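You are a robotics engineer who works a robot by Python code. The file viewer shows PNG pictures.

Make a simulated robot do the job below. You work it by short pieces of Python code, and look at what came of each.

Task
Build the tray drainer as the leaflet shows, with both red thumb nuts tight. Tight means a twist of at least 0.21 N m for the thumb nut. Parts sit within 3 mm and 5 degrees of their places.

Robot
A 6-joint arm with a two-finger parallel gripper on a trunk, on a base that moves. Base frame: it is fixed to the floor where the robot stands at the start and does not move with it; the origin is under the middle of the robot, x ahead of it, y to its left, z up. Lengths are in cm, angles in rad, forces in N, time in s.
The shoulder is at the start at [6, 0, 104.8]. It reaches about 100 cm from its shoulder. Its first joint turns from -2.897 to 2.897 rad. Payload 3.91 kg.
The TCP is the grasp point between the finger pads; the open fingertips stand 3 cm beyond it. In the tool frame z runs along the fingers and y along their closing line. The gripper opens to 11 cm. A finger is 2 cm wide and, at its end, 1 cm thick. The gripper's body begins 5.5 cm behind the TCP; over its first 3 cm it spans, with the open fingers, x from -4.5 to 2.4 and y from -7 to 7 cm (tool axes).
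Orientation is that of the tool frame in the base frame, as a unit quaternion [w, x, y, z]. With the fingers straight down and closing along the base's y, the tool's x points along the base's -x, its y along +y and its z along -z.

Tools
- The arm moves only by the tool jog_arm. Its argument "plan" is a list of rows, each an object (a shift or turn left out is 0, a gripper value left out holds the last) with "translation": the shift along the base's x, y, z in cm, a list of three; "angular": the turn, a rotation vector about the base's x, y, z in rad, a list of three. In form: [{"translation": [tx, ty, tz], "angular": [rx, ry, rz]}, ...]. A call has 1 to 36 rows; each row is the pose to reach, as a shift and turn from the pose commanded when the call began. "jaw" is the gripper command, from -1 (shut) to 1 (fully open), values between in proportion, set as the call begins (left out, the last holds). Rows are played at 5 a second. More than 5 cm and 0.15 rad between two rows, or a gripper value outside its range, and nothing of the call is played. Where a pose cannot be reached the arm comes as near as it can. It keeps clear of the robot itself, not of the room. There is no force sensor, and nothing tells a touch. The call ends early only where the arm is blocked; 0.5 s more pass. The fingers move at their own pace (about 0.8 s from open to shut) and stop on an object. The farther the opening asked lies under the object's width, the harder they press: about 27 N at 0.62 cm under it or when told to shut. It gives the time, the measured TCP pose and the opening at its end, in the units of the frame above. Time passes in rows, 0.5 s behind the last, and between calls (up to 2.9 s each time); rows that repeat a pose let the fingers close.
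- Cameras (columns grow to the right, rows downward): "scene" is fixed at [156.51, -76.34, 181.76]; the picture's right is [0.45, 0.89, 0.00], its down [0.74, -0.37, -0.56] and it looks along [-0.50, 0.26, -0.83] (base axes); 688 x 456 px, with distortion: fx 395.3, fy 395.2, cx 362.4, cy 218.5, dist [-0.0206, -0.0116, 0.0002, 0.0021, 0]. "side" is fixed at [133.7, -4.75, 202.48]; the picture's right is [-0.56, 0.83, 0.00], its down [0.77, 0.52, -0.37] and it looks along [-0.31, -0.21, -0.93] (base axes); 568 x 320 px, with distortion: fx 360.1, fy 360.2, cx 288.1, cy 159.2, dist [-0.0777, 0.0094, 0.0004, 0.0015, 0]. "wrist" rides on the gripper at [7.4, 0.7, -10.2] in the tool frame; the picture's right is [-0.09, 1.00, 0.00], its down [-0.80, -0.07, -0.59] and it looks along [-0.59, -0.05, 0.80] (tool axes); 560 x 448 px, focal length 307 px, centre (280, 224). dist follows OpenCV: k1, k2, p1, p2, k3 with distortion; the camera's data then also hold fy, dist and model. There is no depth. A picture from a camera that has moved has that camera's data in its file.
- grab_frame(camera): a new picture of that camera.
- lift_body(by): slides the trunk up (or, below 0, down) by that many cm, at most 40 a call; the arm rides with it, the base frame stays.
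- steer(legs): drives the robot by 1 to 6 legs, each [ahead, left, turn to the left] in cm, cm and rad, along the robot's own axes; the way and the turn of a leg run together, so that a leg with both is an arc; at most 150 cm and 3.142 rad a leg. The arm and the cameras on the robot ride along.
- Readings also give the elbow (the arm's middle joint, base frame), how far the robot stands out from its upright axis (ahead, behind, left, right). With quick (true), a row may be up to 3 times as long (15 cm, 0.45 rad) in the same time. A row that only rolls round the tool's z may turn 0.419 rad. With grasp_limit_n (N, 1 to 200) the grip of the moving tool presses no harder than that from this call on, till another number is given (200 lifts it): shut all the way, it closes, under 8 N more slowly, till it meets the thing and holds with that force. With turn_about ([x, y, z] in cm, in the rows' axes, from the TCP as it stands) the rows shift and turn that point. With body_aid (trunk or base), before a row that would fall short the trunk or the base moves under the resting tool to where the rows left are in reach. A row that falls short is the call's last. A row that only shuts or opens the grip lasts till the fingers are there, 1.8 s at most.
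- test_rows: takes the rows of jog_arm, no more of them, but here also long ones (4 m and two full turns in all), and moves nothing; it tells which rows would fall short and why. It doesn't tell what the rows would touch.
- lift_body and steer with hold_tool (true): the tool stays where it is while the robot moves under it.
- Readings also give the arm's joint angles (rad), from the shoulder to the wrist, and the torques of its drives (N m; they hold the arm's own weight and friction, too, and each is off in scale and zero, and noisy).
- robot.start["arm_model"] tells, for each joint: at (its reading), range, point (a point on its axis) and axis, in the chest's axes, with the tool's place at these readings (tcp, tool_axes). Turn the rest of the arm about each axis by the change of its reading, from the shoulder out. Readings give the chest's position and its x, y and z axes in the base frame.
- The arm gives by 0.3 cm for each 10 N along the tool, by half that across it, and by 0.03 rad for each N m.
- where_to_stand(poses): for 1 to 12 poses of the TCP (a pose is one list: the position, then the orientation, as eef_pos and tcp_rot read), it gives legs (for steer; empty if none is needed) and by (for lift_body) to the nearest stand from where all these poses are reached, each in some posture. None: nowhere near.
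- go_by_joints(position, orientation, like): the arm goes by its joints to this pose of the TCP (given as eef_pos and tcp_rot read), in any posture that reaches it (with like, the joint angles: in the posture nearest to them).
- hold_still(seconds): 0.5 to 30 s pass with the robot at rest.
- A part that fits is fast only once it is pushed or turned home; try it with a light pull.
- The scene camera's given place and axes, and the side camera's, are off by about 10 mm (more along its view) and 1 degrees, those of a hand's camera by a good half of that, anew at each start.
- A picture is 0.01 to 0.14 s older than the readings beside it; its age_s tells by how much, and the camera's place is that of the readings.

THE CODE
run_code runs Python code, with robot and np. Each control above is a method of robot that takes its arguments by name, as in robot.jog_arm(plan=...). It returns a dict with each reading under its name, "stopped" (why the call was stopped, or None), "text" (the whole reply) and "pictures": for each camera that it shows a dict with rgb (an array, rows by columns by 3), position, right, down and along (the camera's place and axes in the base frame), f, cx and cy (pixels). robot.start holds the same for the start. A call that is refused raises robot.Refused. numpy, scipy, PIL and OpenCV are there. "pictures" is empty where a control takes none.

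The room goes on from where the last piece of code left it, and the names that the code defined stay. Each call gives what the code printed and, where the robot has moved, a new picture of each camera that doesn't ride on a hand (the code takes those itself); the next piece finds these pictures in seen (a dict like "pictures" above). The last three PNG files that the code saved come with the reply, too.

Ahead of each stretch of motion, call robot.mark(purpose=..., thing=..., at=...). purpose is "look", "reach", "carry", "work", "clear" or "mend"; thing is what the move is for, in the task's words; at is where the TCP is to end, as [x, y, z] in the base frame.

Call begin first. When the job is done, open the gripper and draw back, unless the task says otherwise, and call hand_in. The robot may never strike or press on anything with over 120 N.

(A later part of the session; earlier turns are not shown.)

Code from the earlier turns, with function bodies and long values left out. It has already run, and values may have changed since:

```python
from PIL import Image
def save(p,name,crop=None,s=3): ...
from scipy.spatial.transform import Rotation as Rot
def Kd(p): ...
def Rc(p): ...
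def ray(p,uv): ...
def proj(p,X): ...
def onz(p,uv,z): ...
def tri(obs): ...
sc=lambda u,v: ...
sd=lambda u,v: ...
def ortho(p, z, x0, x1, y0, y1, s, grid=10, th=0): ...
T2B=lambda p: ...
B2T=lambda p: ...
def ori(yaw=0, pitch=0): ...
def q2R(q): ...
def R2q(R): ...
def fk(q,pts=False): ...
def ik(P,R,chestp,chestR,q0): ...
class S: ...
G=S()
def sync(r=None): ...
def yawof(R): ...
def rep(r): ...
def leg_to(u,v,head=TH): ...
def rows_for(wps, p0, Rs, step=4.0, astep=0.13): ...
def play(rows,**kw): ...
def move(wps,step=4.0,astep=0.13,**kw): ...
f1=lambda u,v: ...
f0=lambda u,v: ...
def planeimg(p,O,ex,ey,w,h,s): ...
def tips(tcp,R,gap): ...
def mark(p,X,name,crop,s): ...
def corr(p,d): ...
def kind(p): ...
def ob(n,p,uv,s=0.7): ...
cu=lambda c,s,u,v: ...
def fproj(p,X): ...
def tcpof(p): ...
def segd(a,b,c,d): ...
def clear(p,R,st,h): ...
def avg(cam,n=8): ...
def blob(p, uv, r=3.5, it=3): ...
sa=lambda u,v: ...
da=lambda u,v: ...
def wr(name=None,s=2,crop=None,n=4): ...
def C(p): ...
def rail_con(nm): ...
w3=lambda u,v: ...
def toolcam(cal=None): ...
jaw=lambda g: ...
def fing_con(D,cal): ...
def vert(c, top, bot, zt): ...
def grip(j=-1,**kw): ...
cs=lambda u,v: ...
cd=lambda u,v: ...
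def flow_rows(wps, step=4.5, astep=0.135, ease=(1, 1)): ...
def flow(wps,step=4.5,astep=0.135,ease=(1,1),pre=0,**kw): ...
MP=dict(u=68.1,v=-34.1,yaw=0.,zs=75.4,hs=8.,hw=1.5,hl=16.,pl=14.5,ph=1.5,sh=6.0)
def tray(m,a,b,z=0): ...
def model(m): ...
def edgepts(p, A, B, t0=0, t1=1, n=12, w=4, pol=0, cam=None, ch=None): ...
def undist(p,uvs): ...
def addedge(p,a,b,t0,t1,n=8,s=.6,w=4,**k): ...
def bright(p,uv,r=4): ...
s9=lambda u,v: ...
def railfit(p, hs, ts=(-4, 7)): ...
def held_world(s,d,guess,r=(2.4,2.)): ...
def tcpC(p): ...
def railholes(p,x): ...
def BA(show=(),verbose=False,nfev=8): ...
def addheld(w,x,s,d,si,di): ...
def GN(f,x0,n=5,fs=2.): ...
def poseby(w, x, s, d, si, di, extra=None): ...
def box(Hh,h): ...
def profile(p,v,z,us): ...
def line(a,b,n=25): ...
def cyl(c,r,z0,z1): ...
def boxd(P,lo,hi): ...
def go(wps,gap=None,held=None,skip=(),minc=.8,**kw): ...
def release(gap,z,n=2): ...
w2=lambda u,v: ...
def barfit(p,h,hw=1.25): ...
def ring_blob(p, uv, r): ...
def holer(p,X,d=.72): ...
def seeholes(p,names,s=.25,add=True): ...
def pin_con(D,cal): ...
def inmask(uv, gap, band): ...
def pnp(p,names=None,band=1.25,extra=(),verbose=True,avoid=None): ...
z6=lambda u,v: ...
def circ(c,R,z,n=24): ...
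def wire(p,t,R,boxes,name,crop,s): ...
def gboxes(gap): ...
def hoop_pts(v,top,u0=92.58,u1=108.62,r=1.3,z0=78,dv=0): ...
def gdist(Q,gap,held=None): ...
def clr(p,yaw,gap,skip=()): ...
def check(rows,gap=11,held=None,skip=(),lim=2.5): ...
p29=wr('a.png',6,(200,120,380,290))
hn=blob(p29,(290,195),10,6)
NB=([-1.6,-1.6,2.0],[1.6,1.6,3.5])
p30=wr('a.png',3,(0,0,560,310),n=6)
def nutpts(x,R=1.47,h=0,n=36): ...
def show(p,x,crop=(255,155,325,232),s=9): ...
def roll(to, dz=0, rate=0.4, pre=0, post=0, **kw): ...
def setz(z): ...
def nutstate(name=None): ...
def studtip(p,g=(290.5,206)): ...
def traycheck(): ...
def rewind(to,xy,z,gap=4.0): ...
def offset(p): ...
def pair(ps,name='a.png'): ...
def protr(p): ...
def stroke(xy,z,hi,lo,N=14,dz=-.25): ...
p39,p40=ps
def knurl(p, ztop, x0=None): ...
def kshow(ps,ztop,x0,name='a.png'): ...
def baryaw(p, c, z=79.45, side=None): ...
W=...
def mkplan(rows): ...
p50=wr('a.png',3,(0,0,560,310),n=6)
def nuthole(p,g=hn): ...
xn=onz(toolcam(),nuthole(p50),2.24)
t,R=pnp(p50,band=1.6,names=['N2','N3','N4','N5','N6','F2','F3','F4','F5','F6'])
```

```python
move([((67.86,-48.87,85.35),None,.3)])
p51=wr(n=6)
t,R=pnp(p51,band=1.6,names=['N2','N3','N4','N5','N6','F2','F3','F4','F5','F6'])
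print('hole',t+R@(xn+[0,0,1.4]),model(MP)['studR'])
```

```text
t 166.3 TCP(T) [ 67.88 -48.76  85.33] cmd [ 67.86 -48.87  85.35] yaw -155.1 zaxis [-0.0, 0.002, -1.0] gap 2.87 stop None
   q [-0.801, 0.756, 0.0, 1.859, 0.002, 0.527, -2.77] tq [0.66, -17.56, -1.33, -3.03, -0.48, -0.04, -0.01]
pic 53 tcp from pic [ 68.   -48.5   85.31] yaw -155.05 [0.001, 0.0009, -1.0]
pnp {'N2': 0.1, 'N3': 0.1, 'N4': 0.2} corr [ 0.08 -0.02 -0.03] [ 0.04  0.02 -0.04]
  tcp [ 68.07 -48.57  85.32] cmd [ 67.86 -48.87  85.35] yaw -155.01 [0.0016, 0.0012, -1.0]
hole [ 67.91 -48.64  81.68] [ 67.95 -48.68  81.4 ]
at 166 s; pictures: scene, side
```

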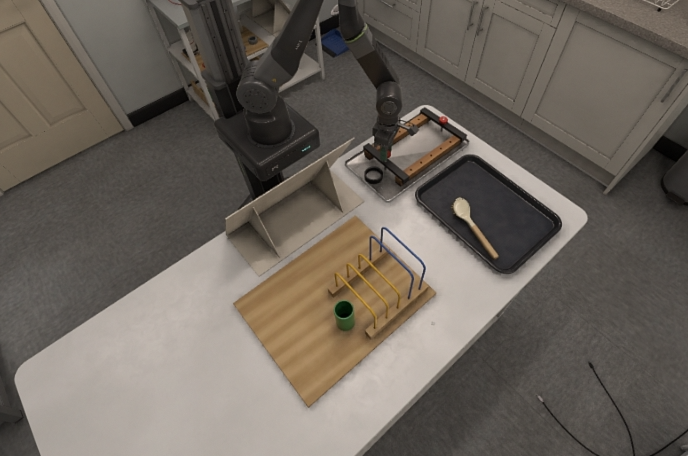

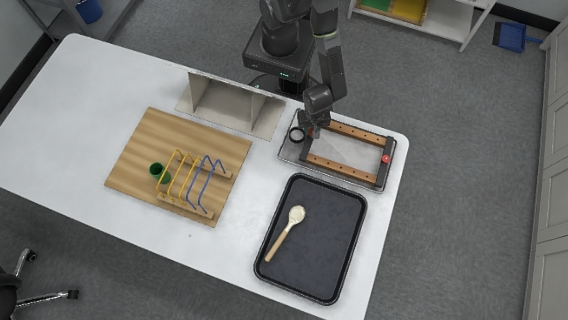

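```python
robot.mark(purpose='work',thing='second thumb nut',at=[float(x) for x in T2B((67.95,-48.7,83.6))])
move([((67.9,-48.87,84.65),None,.25)])
p52=wr('a.png',6,(200,120,380,290),n=6)
t,R=pnp(p52,band=1.6,names=['N2','N3','N4','N5','N6','F2','F3','F4','F5','F6'])
print('hole',t+R@(xn+[0,0,1.4]),model(MP)['studR'])
```

```text
t 167.2 TCP(T) [ 67.96 -48.83  84.74] cmd [ 67.9  -48.87  84.65] yaw -155.1 zaxis [-0.002, -0.0, -1.0] gap 2.87 stop None
   q [-0.799, 0.771, 0.0, 1.859, 0.003, 0.511, -2.775] tq [0.83, -17.55, -0.89, -3.25, -0.58, -0.15, 0.08]
pic 54 tcp from pic [ 67.99 -48.78  84.7 ] yaw -155.07 [-0.0002, 0.0005, -1.0]
pnp {'N2': 0.1, 'N3': 0.1, 'N4': 0.1} corr [-0.01 -0.04 -0.07] [ 0.06 -0.06 -0.03]
  tcp [ 68.07 -48.73  84.72] cmd [ 67.9  -48.87  84.65] yaw -155.08 [0.0005, 0.0018, -1.0]
hole [ 67.92 -48.8   81.08] [ 67.95 -48.68  81.4 ]
at 167 s; pictures: scene, side, a.png
```

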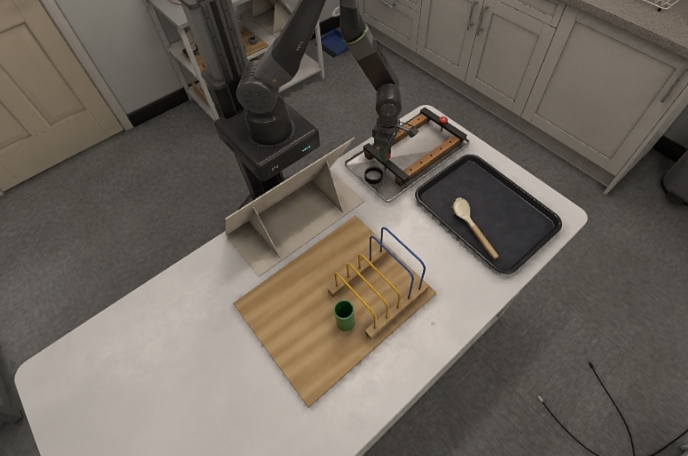

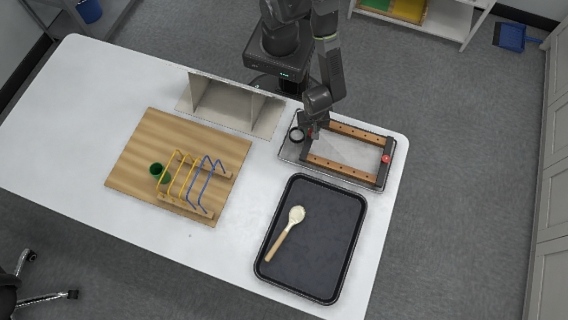

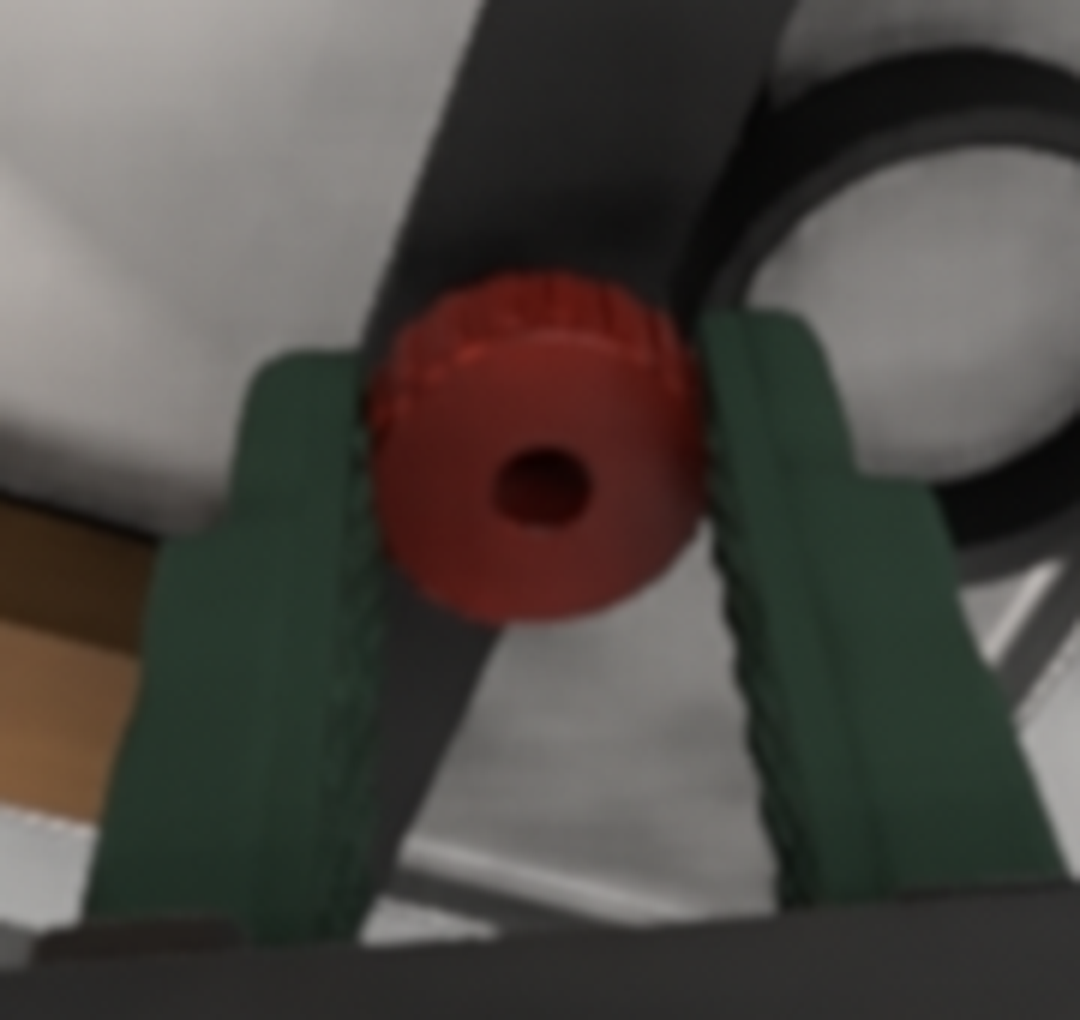

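```python
move([((67.9,-48.83,83.35),None,.4)])
p53=wr('a.png',6,(200,120,380,290),n=6);offset(p53)
cR=np.array([67.95,-48.7]);baryaw(p53,cR)
```

```text
t 168.2 TCP(T) [ 67.98 -48.69  83.63] cmd [ 67.9  -48.83  83.35] yaw -155.1 zaxis [-0.004, 0.002, -1.0] gap 2.87 stop None
   q [-0.799, 0.801, 0.0, 1.855, 0.007, 0.487, -2.777] tq [1.49, -15.0, -0.89, -3.69, -0.62, -0.78, 0.04]
pic 55 tcp from pic [ 67.94 -48.84  83.57] yaw -154.99 [-0.002, -0.0003, -1.0]
stud in tool [-0.15 -0.03  2.2 ] offset [-0.15 -0.04]
bar yaw -0.0 shift -0.04
at 168 s; pictures: scene, side, a.png
```

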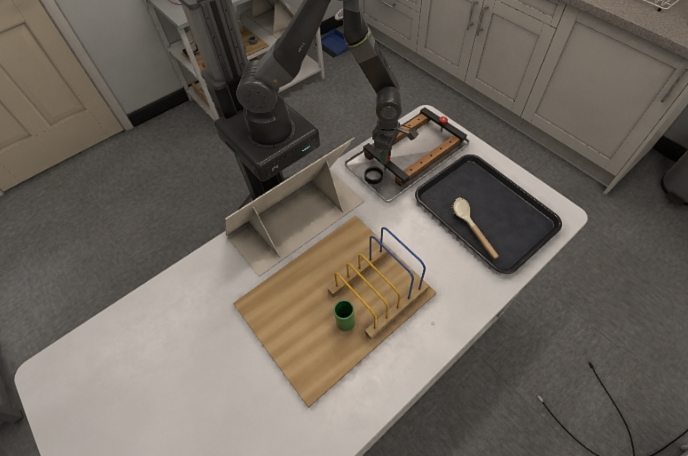

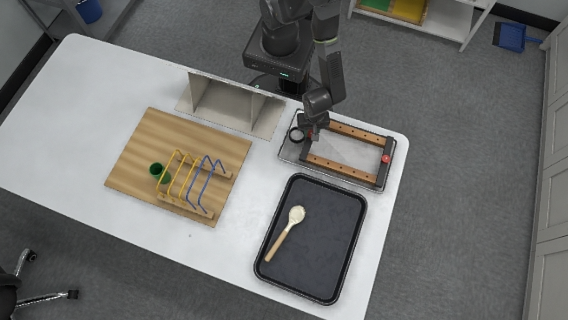

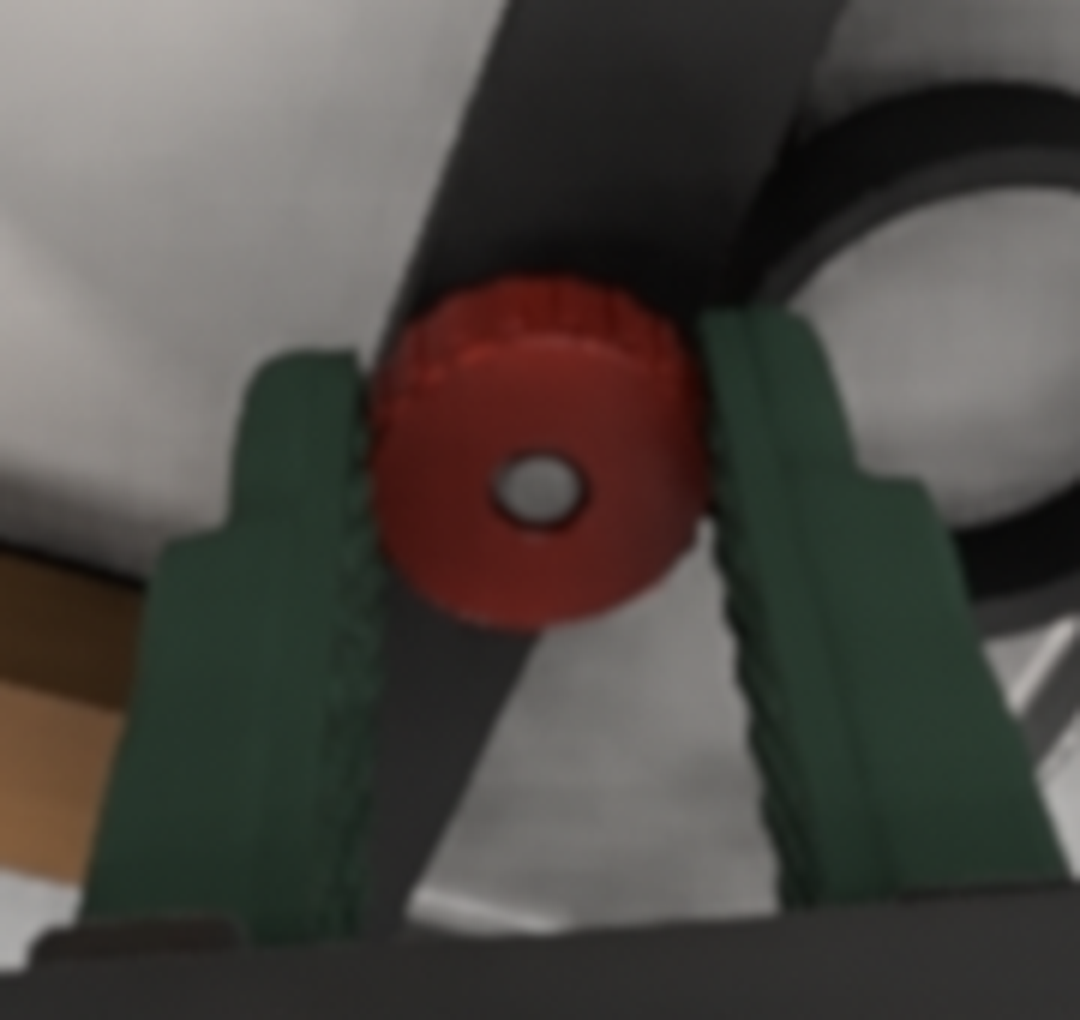

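```python
G.yaw=205
roll(-120,dz=0)
p54=nutstate();offset(p54);baryaw(p54,cR)
def stroke(xy,z,hi,lo,N=14,dz=-.12,c=cR):
    rewind(hi,xy,z)
    r=roll(lo,dz=dz,pre=1,jaw=-1,grasp_limit_n=N)
    p=nutstate();offset(p);a=baryaw(p,c);print('   twist',r['joint torques'][6]);return p,a
ps=[p54]
for z in(83.35,83.25):
    p,a=stroke((67.8,-48.82),z,212,-120);ps.append(p)
    if G.r['joint torques'][6]>.2 or abs(a)>2.5: break
pair(ps)
```

```text
t 171.7 TCP(T) [ 67.96 -48.84  83.52] cmd [ 67.9  -48.83  83.35] yaw -119.8 zaxis [0.001, -0.002, -1.0] gap 2.85 stop None
   q [-0.799, 0.803, 0.0, 1.859, 0.0, 0.482, 2.896] tq [1.87, -17.45, -0.82, -4.21, -0.91, -0.51, 0.15]
pic 56 tcp from pic [ 67.79 -48.77  83.47] yaw -119.72 [-0.0017, -0.0015, -1.0]
stud in tool [-0.17 -0.02  2.09] offset [-0.11 -0.14]
bar yaw -0.5 shift -0.06
t 175.7 TCP(T) [ 67.92 -48.79  83.35] cmd [ 67.8  -48.82  83.35] yaw -147.9 zaxis [-0.004, -0.003, -1.0] gap 4.04 stop None
   q [-0.799, 0.808, 0.0, 1.857, 0.002, 0.478, -2.897] tq [-0.17, -18.18, -0.98, -2.33, -0.42, -0.06, 0.14]
t 180.2 TCP(T) [ 67.91 -48.76  83.31] cmd [ 67.8  -48.82  83.23] yaw -120.1 zaxis [-0.002, -0.001, -1.0] gap 2.83 stop None
   q [-0.803, 0.81, 0.0, 1.859, -0.002, 0.475, 2.906] tq [-1.36, -18.57, -1.04, -4.57, -0.31, -0.5, 0.08]
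pic 57 tcp from pic [ 67.89 -48.76  83.24] yaw -120.11 [-0.0012, -0.0021, -1.0]
stud in tool [-0.16 -0.01  1.87] offset [-0.09 -0.14]
bar yaw -0.8 shift -0.07
   twist 0.08
t 184.3 TCP(T) [ 67.93 -48.84  83.32] cmd [ 67.8  -48.82  83.25] yaw -147.7 zaxis [0.0, 0.0, -1.0] gap 4.04 stop None
   q [-0.799, 0.808, 0.0, 1.861, 0.002, 0.471, -2.901] tq [0.68, -18.4, -1.22, -2.68, -0.57, -0.01, 0.09]
t 188.6 TCP(T) [ 67.9  -48.73  83.21] cmd [ 67.8  -48.82  83.13] yaw -120.1 zaxis [0.003, -0.003, -1.0] gap 2.85 stop None
   q [-0.803, 0.812, 0.0, 1.861, -0.005, 0.468, 2.909] tq [-0.08, -18.87, -0.86, -2.89, -0.51, -0.18, 0.0]
pic 58 tcp from pic [ 67.99 -48.75  83.26] yaw -120.01 [0.002, -0.0003, -1.0]
stud in tool [-0.15 -0.    1.84] offset [-0.07 -0.13]
bar yaw -2.0 shift 0.05
   twist 0.0
at 189 s; pictures: scene, side
```

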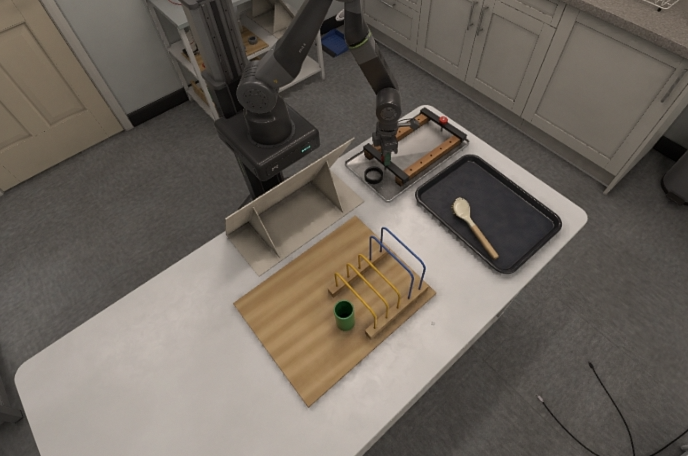

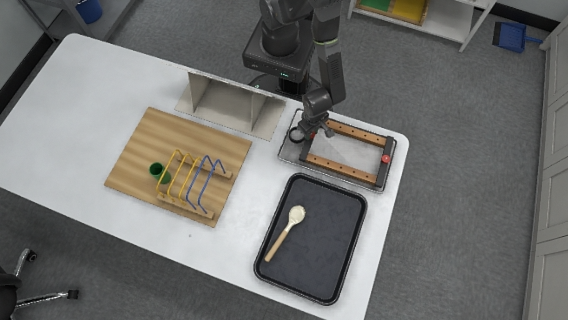

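```python
save(ps[1],'b.png',(0,0,560,310),2.5);save(ps[2],'c.png',(0,0,560,310),2.5)
Image.fromarray(np.hstack([np.array(Image.fromarray(np.clip(255*(p['rgb']/255.)**.55,0,255).astype('u1')).crop((250,150,330,235)).resize((480,510),Image.LANCZOS)) for p in ps+[p39]])).save('d.png')
```

```text
at 189 s; pictures: b.png, c.png, d.png
```

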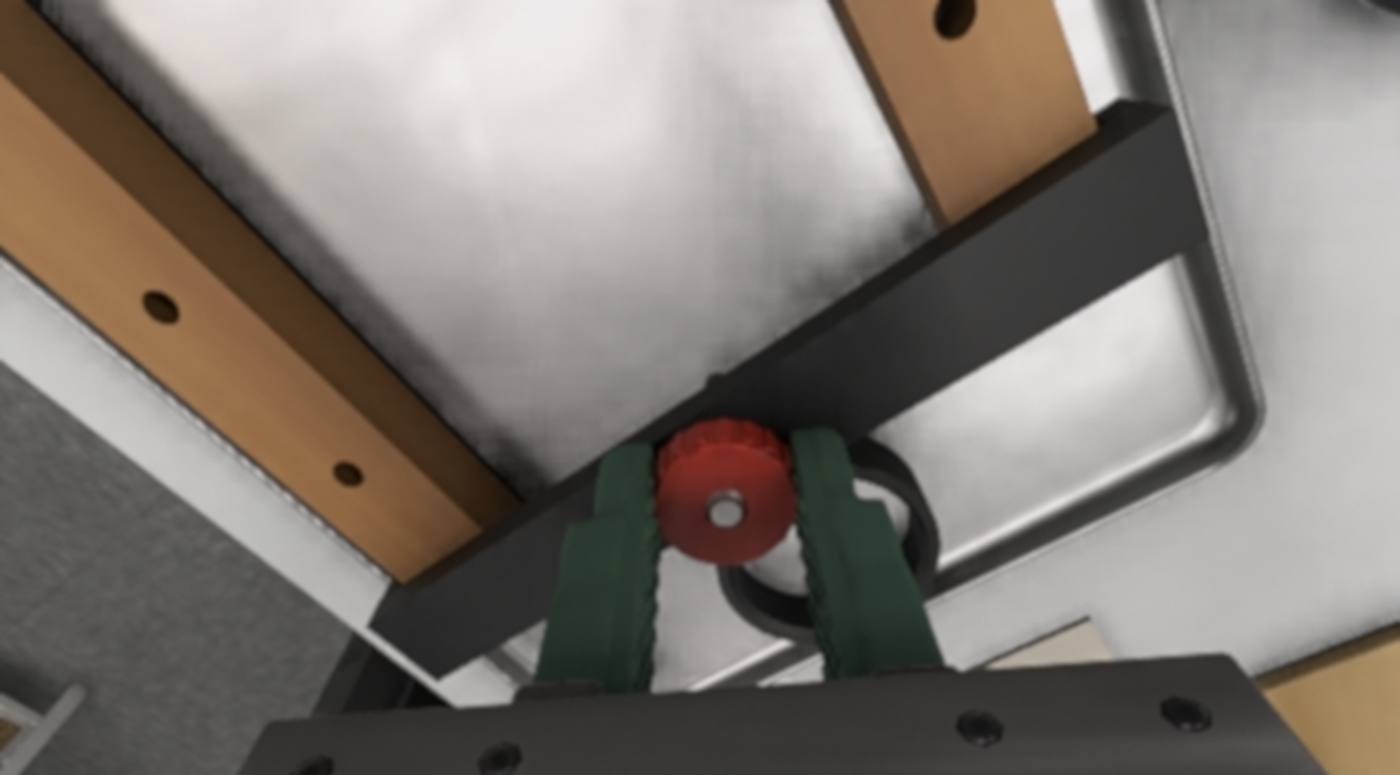

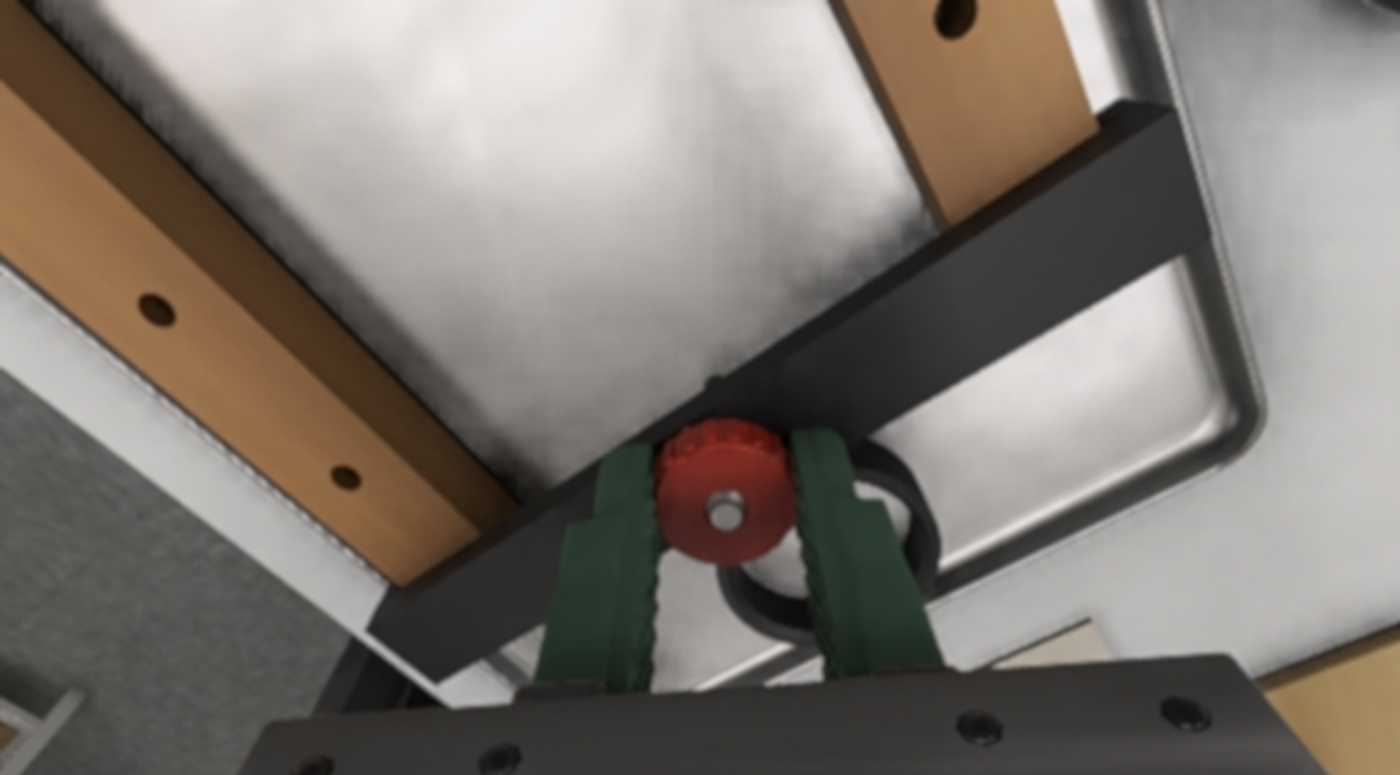

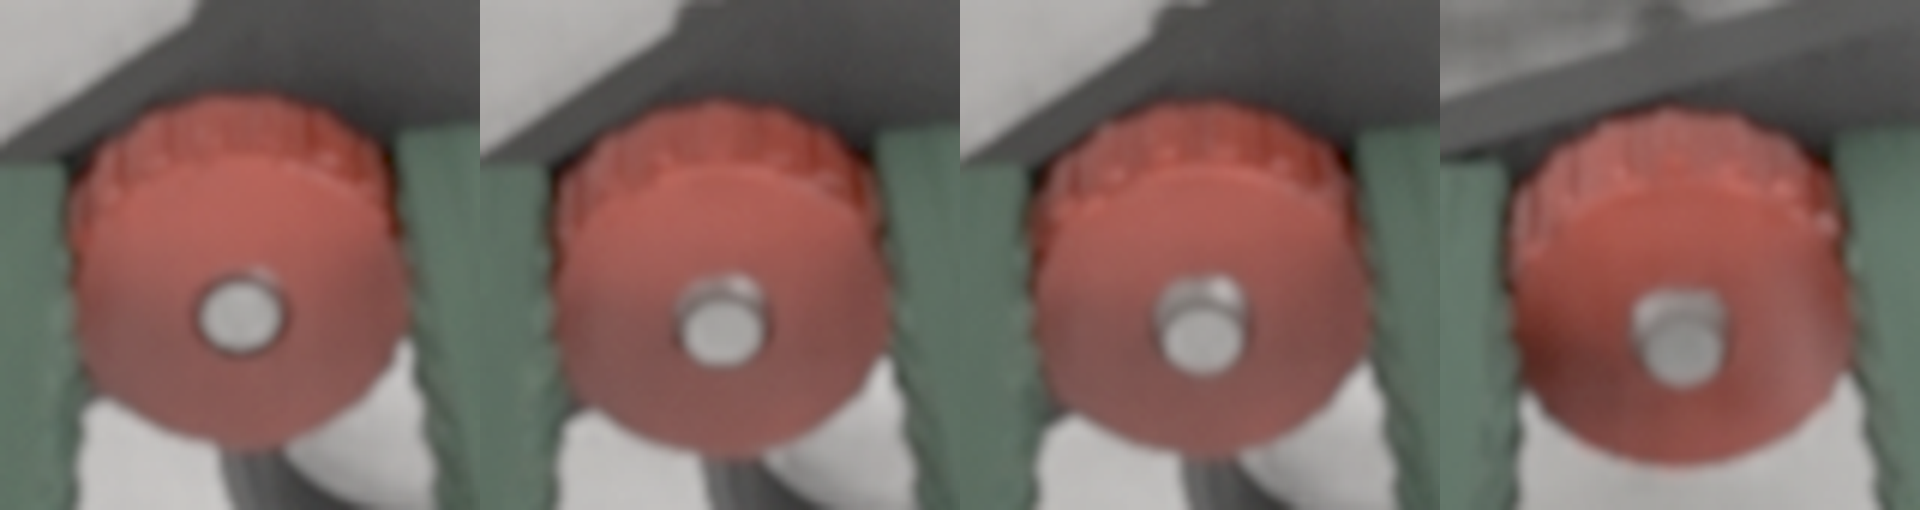

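```python
robot.mark(purpose='work',thing='right red thumb nut',at=[float(x) for x in T2B([67.8,-48.85,83.03])])
p,a=stroke((67.8,-48.85),83.15,212,-120)
save(p,'w.png',None,2)
```

```text
t 192.7 TCP(T) [ 67.9  -48.69  83.12] cmd [ 67.8  -48.85  83.15] yaw -147.7 zaxis [0.0, 0.0, -1.0] gap 3.97 stop None
   q [-0.799, 0.81, 0.0, 1.861, 0.002, 0.468, -2.901] tq [0.61, -18.11, -1.17, -2.6, -0.58, 0.0, 0.05]
t 196.9 TCP(T) [ 67.99 -48.73  82.99] cmd [ 67.8  -48.85  83.03] yaw -119.8 zaxis [0.001, 0.003, -1.0] gap 2.86 stop None
   q [-0.801, 0.813, 0.0, 1.861, 0.002, 0.464, 2.897] tq [2.36, -18.65, -1.29, -2.74, -0.87, 0.04, 0.12]
pic 59 tcp from pic [ 68.01 -48.78  83.11] yaw -119.93 [0.0021, 0.0023, -1.0]
stud in tool [-0.05 -0.    1.65] offset [-0.02 -0.04]
bar yaw -2.2 shift 0.02
   twist 0.12
at 197 s; pictures: scene, side, w.png
```

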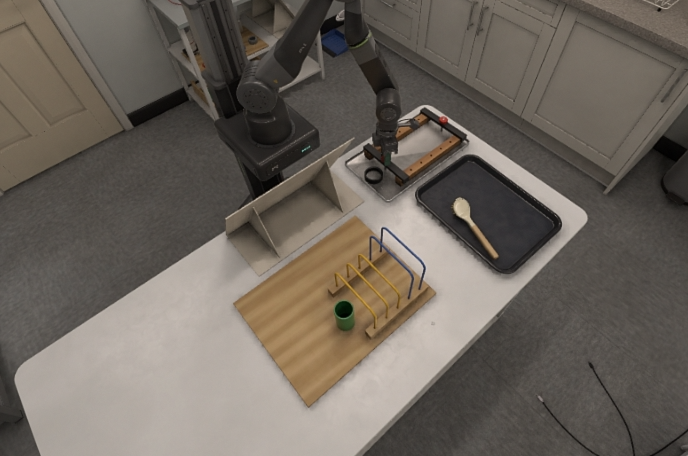

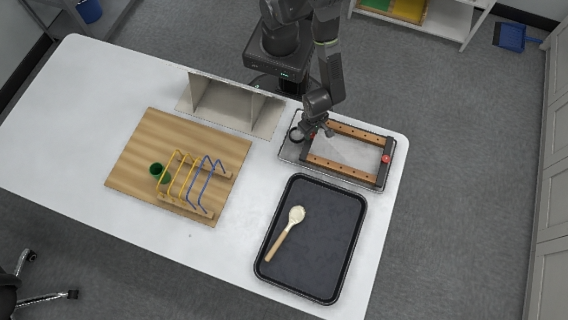

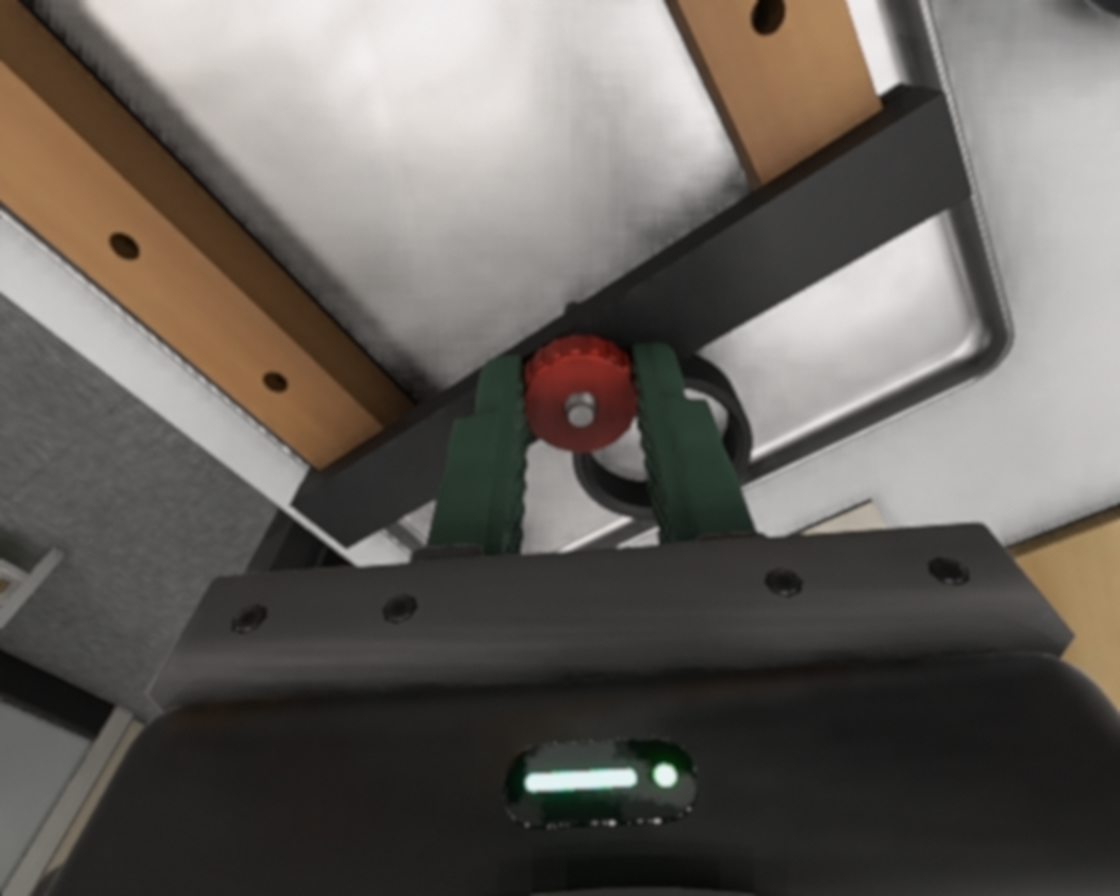

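```python
robot.mark(purpose='work',thing='right red thumb nut',at=[float(x) for x in T2B([67.8,-48.85,83.05])])
rewind(100,(67.8,-48.85),83.13)
r=roll(0,dz=-.04,rate=.3,pre=1,jaw=-1,grasp_limit_n=14)
p=nutstate();offset(p);baryaw(p,cR);print('twist',r['joint torques'][6])
save(p,'w.png',None,2)
```

```text
t 199.9 TCP(T) [ 67.94 -48.89  83.12] cmd [ 67.8  -48.85  83.13] yaw 100.1 zaxis [0.003, 0.003, -1.0] gap 3.97 stop None
   q [-0.798, 0.812, 0.0, 1.861, 0.003, 0.464, -0.946] tq [-0.22, -18.57, -0.86, -2.1, -0.47, 0.06, 0.08]
t 202.5 TCP(T) [ 67.9  -48.75  83.04] cmd [ 67.8  -48.85  83.09] yaw 0.0 zaxis [-0.002, -0.004, -1.0] gap 2.91 stop None
   q [-0.801, 0.815, 0.0, 1.855, 0.002, 0.475, 0.805] tq [1.45, -19.07, -0.96, -4.09, -0.94, -0.5, 0.06]
pic 60 tcp from pic [ 67.87 -48.83  82.93] yaw 0.08 [-0.0064, -0.0038, -1.0]
stud in tool [-0.22 -0.02  1.58] offset [ 0.21 -0.02]
bar yaw -0.1 shift -0.16
twist 0.06
at 202 s; pictures: scene, side, w.png
```

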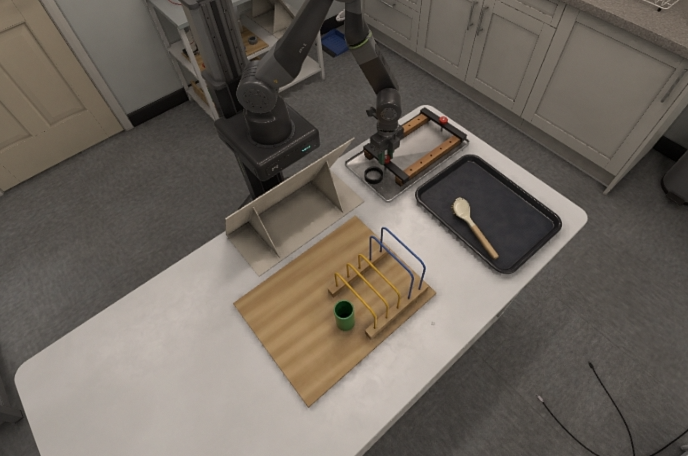

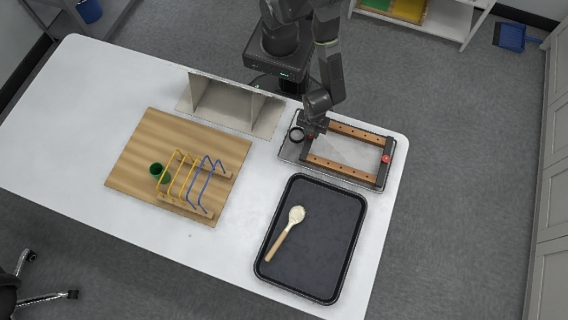

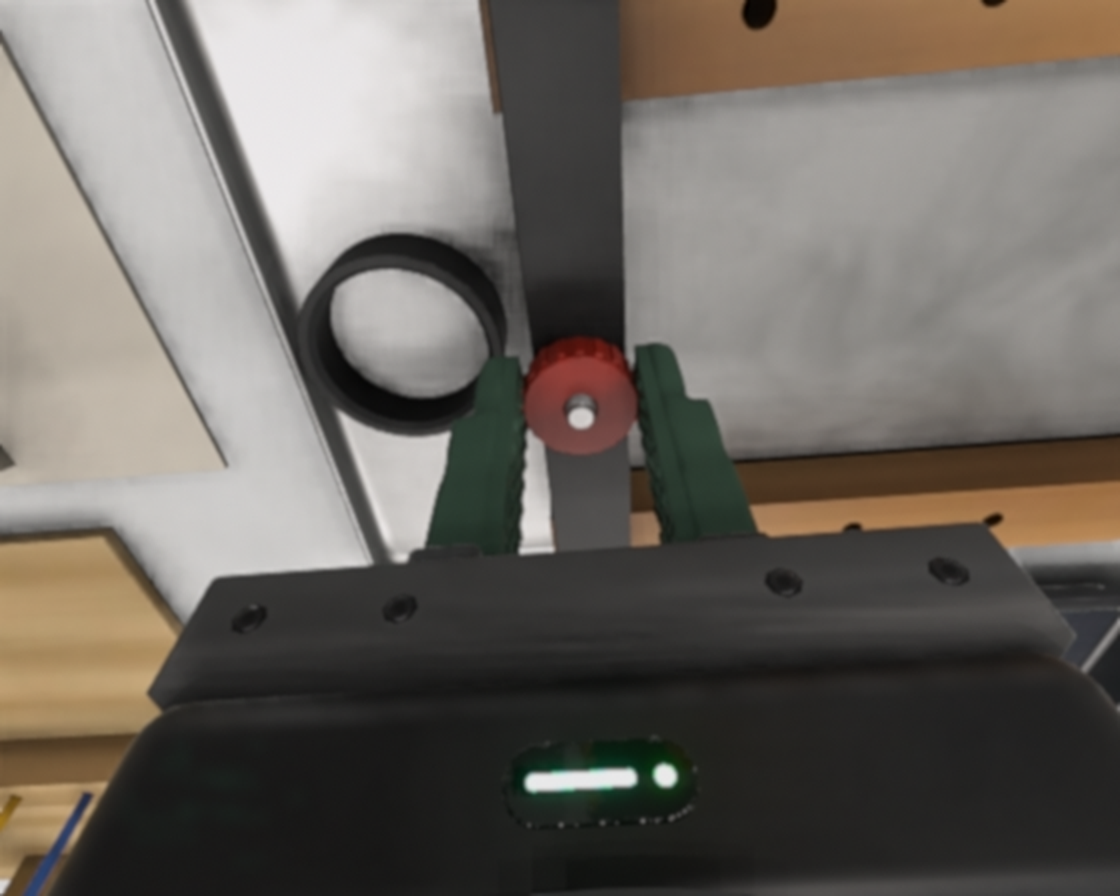

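```python
def kn(p):
    return p
tqs=[]
for to in (-45,-80,-115):
    r=roll(to,dz=-.01,rate=.27)
    tq=r['joint torques'][6];print('twist',tq)
    p=nutstate();baryaw(p,cR)
    if tq>.2: break
save(p,'w.png',None,2)
```

```text
t 203.4 TCP(T) [ 67.94 -48.76  83.03] cmd [ 67.8  -48.85  83.08] yaw -44.7 zaxis [-0.002, 0.001, -1.0] gap 2.88 stop None
   q [-0.798, 0.815, 0.0, 1.857, 0.005, 0.469, 1.581] tq [-0.26, -18.47, -0.85, -1.44, -0.15, 0.4, 0.15]
twist 0.15
pic 61 tcp from pic [ 67.95 -48.73  83.04] yaw -44.82 [-0.0048, 0.0014, -1.0]
bar yaw -1.0 shift 0.01
t 204.5 TCP(T) [ 67.96 -48.71  82.94] cmd [ 67.8  -48.85  83.07] yaw -79.9 zaxis [-0.006, -0.003, -1.0] gap 2.88 stop None
   q [-0.801, 0.815, 0.0, 1.857, 0.002, 0.473, 2.201] tq [-0.3, -18.67, -1.18, -2.46, -0.58, -0.24, 0.15]
twist 0.15
pic 62 tcp from pic [ 67.92 -48.59  83.09] yaw -80.01 [-0.0031, -0.0019, -1.0]
bar yaw -0.3 shift 0.03
t 205.5 TCP(T) [ 67.96 -48.84  83.19] cmd [ 67.8  -48.85  83.06] yaw -115.0 zaxis [-0.004, -0.002, -1.0] gap 2.87 stop None
   q [-0.799, 0.813, 0.0, 1.859, 0.003, 0.471, 2.81] tq [0.32, -18.05, -0.98, -2.98, -0.35, 0.04, 0.09]
twist 0.09
pic 63 tcp from pic [ 67.88 -48.73  83.09] yaw -114.90 [-0.0029, -0.0009, -1.0]
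bar yaw -0.7 shift 0.03
at 205 s; pictures: scene, side, w.png
```

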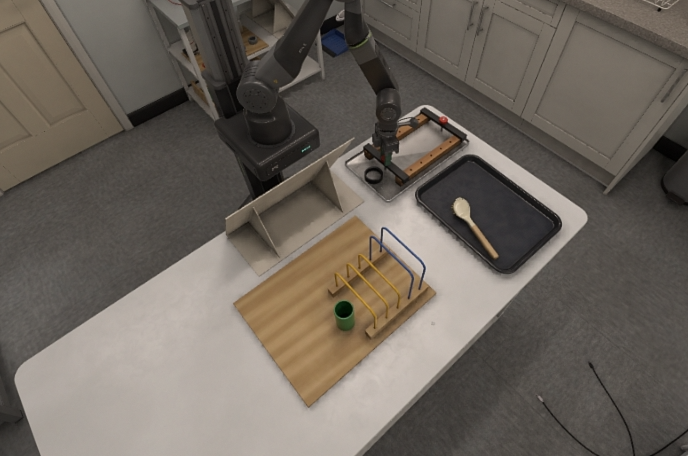

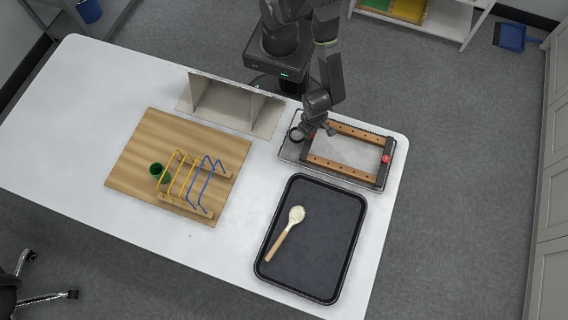

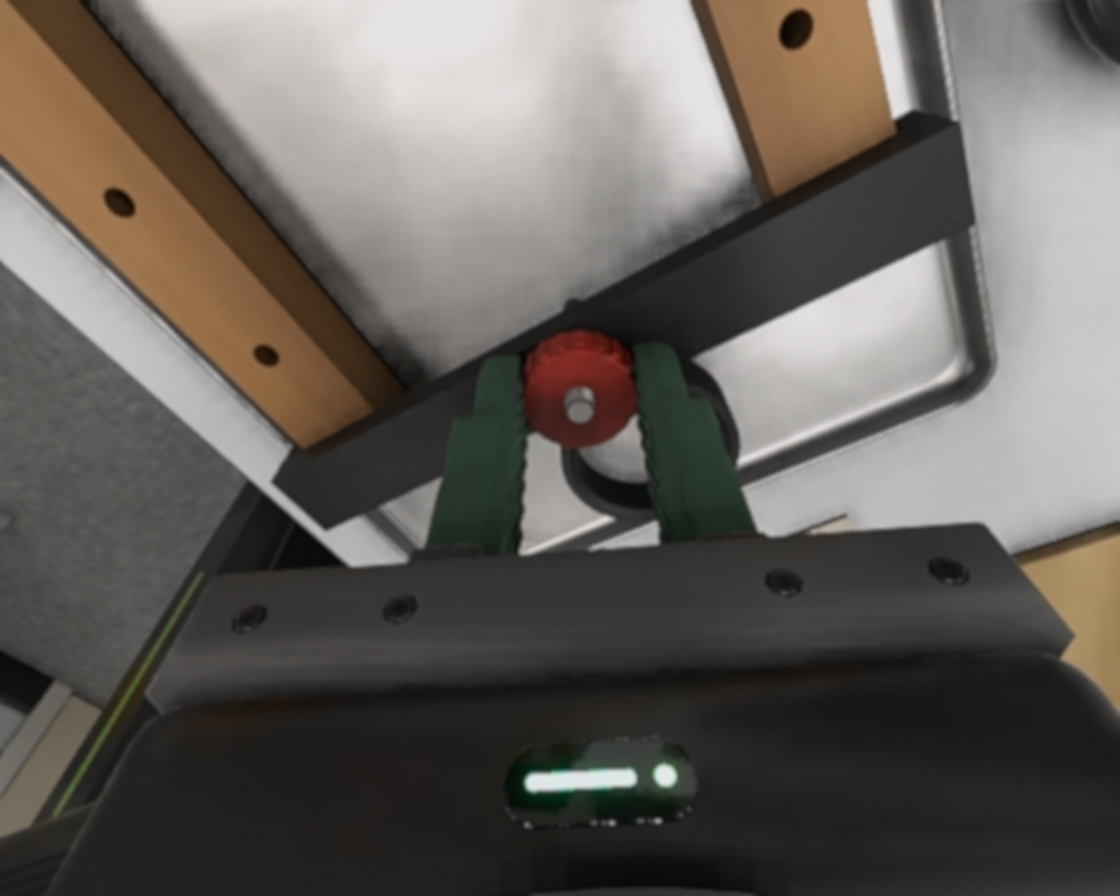

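```python
from PIL import Image, ImageDraw
for i,p in enumerate(G.pics):
    if i>=30: print(i,np.round(B2T(p['cp']),2),round(yawof(p['cR']),1),p['gap'])
```

```text
30 [ 88.12 -70.91  79.2 ] 10.0 2.87
31 [ 68.15 -19.78  85.5 ] 180.0 2.83
32 [ 68.16 -19.73  84.45] 180.0 2.83
33 [ 68.16 -19.73  84.45] -100.0 2.83
34 [ 68.16 -19.73  84.05] -100.0 2.83
35 [ 68.11 -19.76  83.2 ] -100.0 2.86
36 [ 68.11 -19.76  83.35] -132.0 4.06
37 [ 68.11 -19.76  82.95] -102.0 2.86
38 [ 68.   -19.94  83.15] -132.0 4.04
39 [ 68.   -19.94  82.8 ] -102.0 2.85
40 [ 68.   -19.87  82.7 ] -102.0 2.85
41 [ 68.   -19.87  82.6 ] -102.0 2.88
42 [ 68.   -19.87  82.6 ] -102.0 2.88
43 [ 68.   -19.87  82.6 ] -106.0 2.88
44 [ 68.   -19.87  82.6 ] -96.0 2.88
45 [ 76.   -19.55  81.75] -178.5 2.57
46 [ 68.   -19.85  83.15] -132.0 4.94
47 [ 68.   -19.85  83.07] 90.0 2.88
48 [ 68.   -19.85  83.07] 78.0 2.87
49 [ 68.   -19.85  83.07] 66.0 2.91
50 [ 92.24 -94.98  83.3 ] -90.0 7.59
51 [ 92.   -95.08  79.2 ] -90.0 2.87
52 [ 67.95 -48.78  85.8 ] -155.0 2.87
53 [ 67.86 -48.87  85.35] -155.0 2.87
54 [ 67.9  -48.87  84.65] -155.0 2.87
55 [ 67.9  -48.83  83.35] -155.0 2.87
56 [ 67.9  -48.83  83.35] -120.0 2.85
57 [ 67.8  -48.82  83.23] -120.0 2.83
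58 [ 67.8  -48.82  83.13] -120.0 2.85
59 [ 67.8  -48.85  83.03] -120.0 2.86
60 [ 67.8  -48.85  83.09] 0.0 2.91
61 [ 67.8  -48.85  83.08] -45.0 2.88
62 [ 67.8  -48.85  83.07] -80.0 2.88
63 [ 67.8  -48.85  83.06] -115.0 2.87
at 205 s; pictures: none, as the robot has not moved
```

```python
def sheet(ids,crop=(255,155,325,235),s=6,name='sheet.png',cols=4,gam=.7):
    W=(crop[2]-crop[0])*s;H=(crop[3]-crop[1])*s
    im=Image.new('RGB',(W*cols,H*((len(ids)+cols-1)//cols)))
    for k,i in enumerate(ids):
        a=np.clip(G.pics[i]['rgb'].astype('f4')/255,0,1)**gam*255
        t=Image.fromarray(a.astype('u1')).crop(crop).resize((W,H),Image.BICUBIC)
        ImageDraw.Draw(t).text((4,4),str(i),fill=(255,255,0))
        im.paste(t,((k%cols)*W,(k//cols)*H))
    im.save(name)
sheet([40,41,47,49,57,58,59,60,61,62,63])
```

```text
at 205 s; pictures: sheet.png
```

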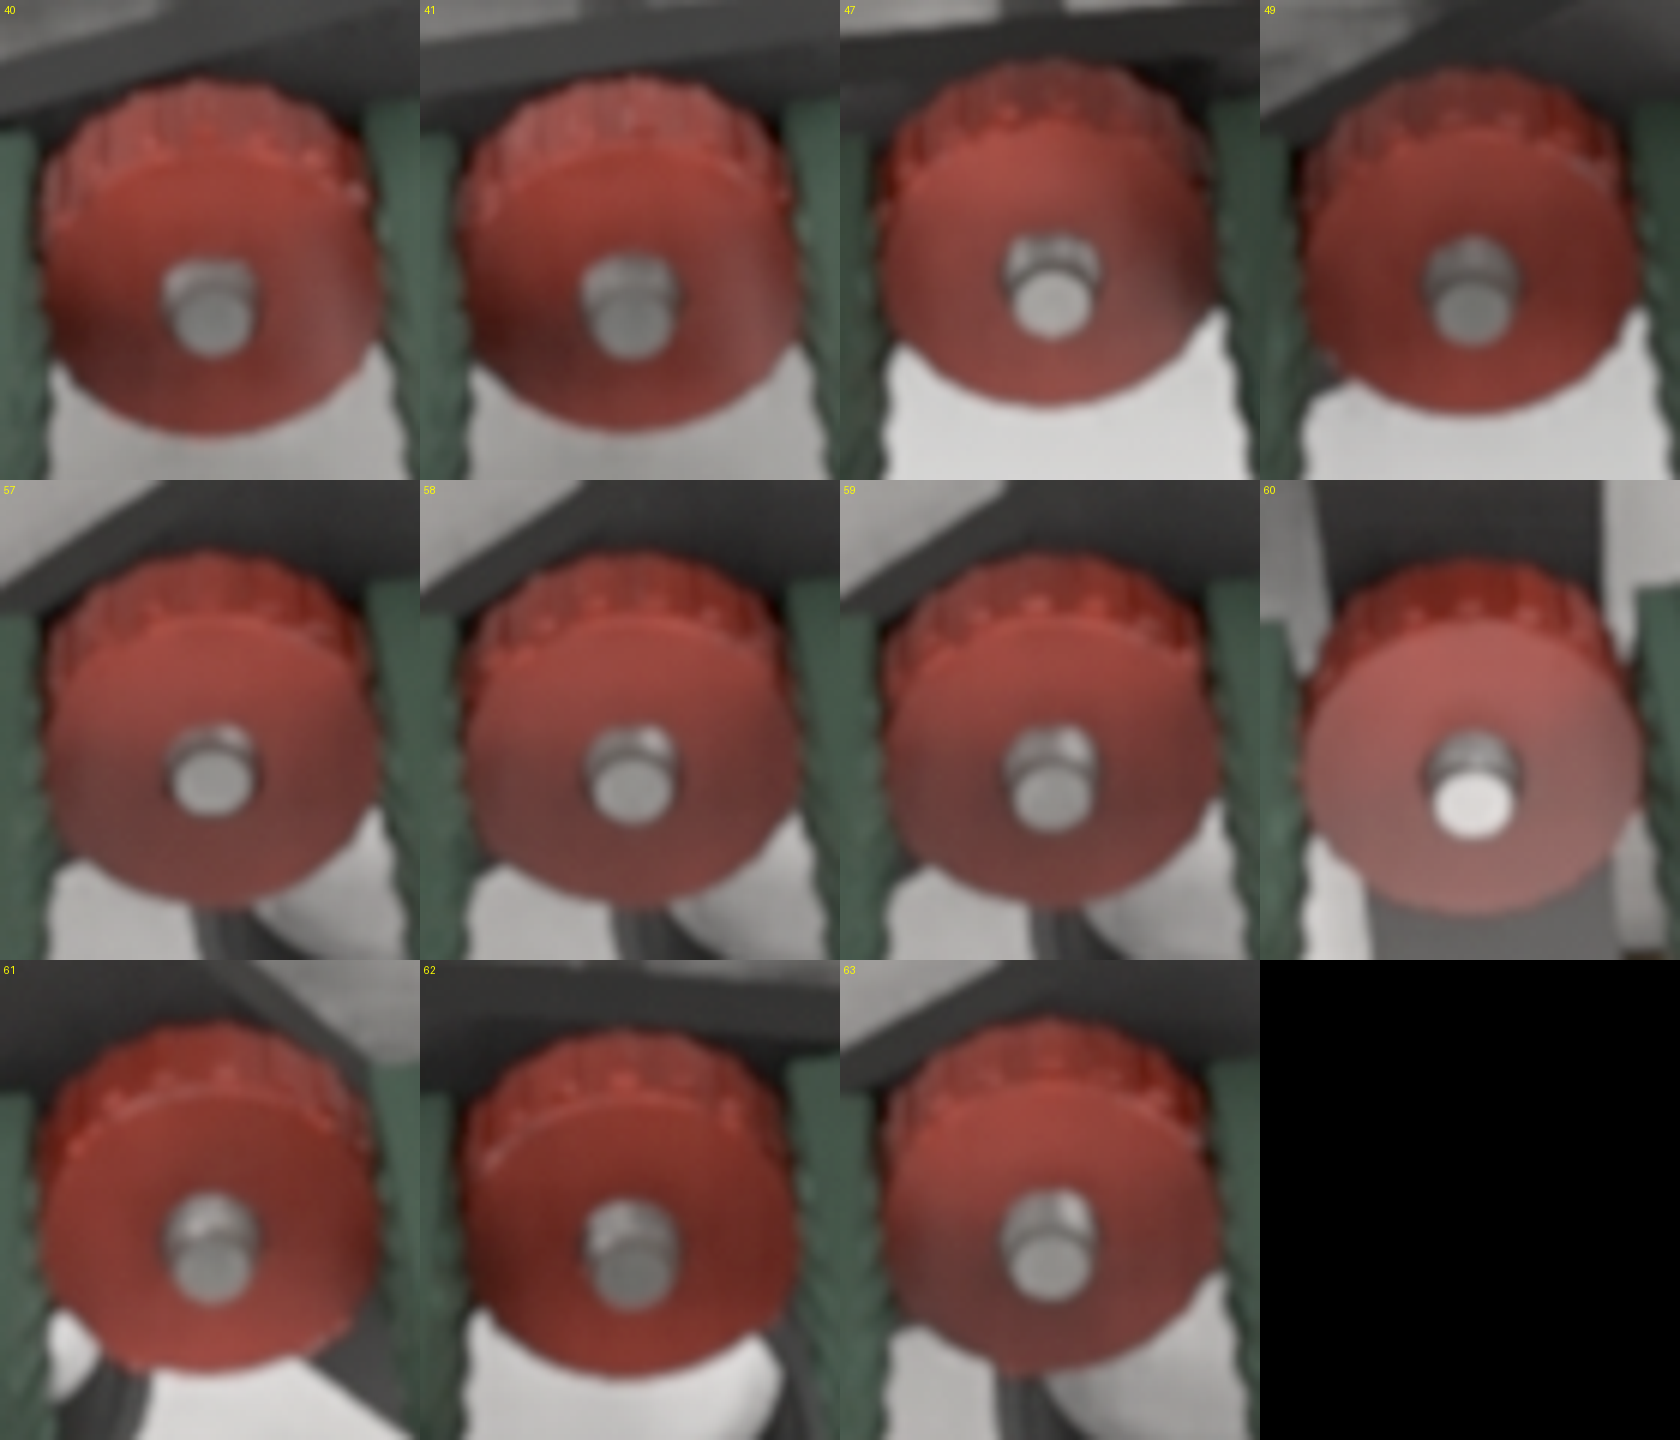

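```python
robot.mark(purpose='work',thing='right red thumb nut',at=[float(x) for x in T2B([67.8,-48.85,83.05])])
rewind(75,(67.8,-48.85),83.1)
r=roll(35,dz=-.02,rate=.24,pre=1,jaw=-1,grasp_limit_n=14)
p=nutstate();offset(p);baryaw(p,cR);print('twist',r['joint torques'][6])
sheet([49,63,len(G.pics)-1],cols=3)
```

```text
t 208.5 TCP(T) [ 67.86 -48.68  82.92] cmd [ 67.8  -48.85  83.1 ] yaw 75.1 zaxis [0.002, 0.001, -1.0] gap 3.98 stop None
   q [-0.803, 0.813, 0.0, 1.861, 0.002, 0.464, -0.506] tq [-0.14, -18.15, -1.12, -2.45, -0.59, 0.0, 0.1]
t 210.6 TCP(T) [ 67.85 -48.72  83.17] cmd [ 67.8  -48.85  83.08] yaw 34.9 zaxis [0.001, -0.004, -1.0] gap 2.87 stop None
   q [-0.803, 0.812, 0.0, 1.861, -0.002, 0.469, 0.199] tq [-0.36, -18.23, -0.97, -3.01, -0.45, 0.05, 0.14]
pic 64 tcp from pic [ 67.81 -48.79  83.12] yaw 34.93 [-0.0008, -0.0044, -1.0]
stud in tool [-0.22 -0.02  1.74] offset [0.19 0.1 ]
bar yaw -0.9 shift 0.05
twist 0.14
at 211 s; pictures: scene, side, sheet.png
```

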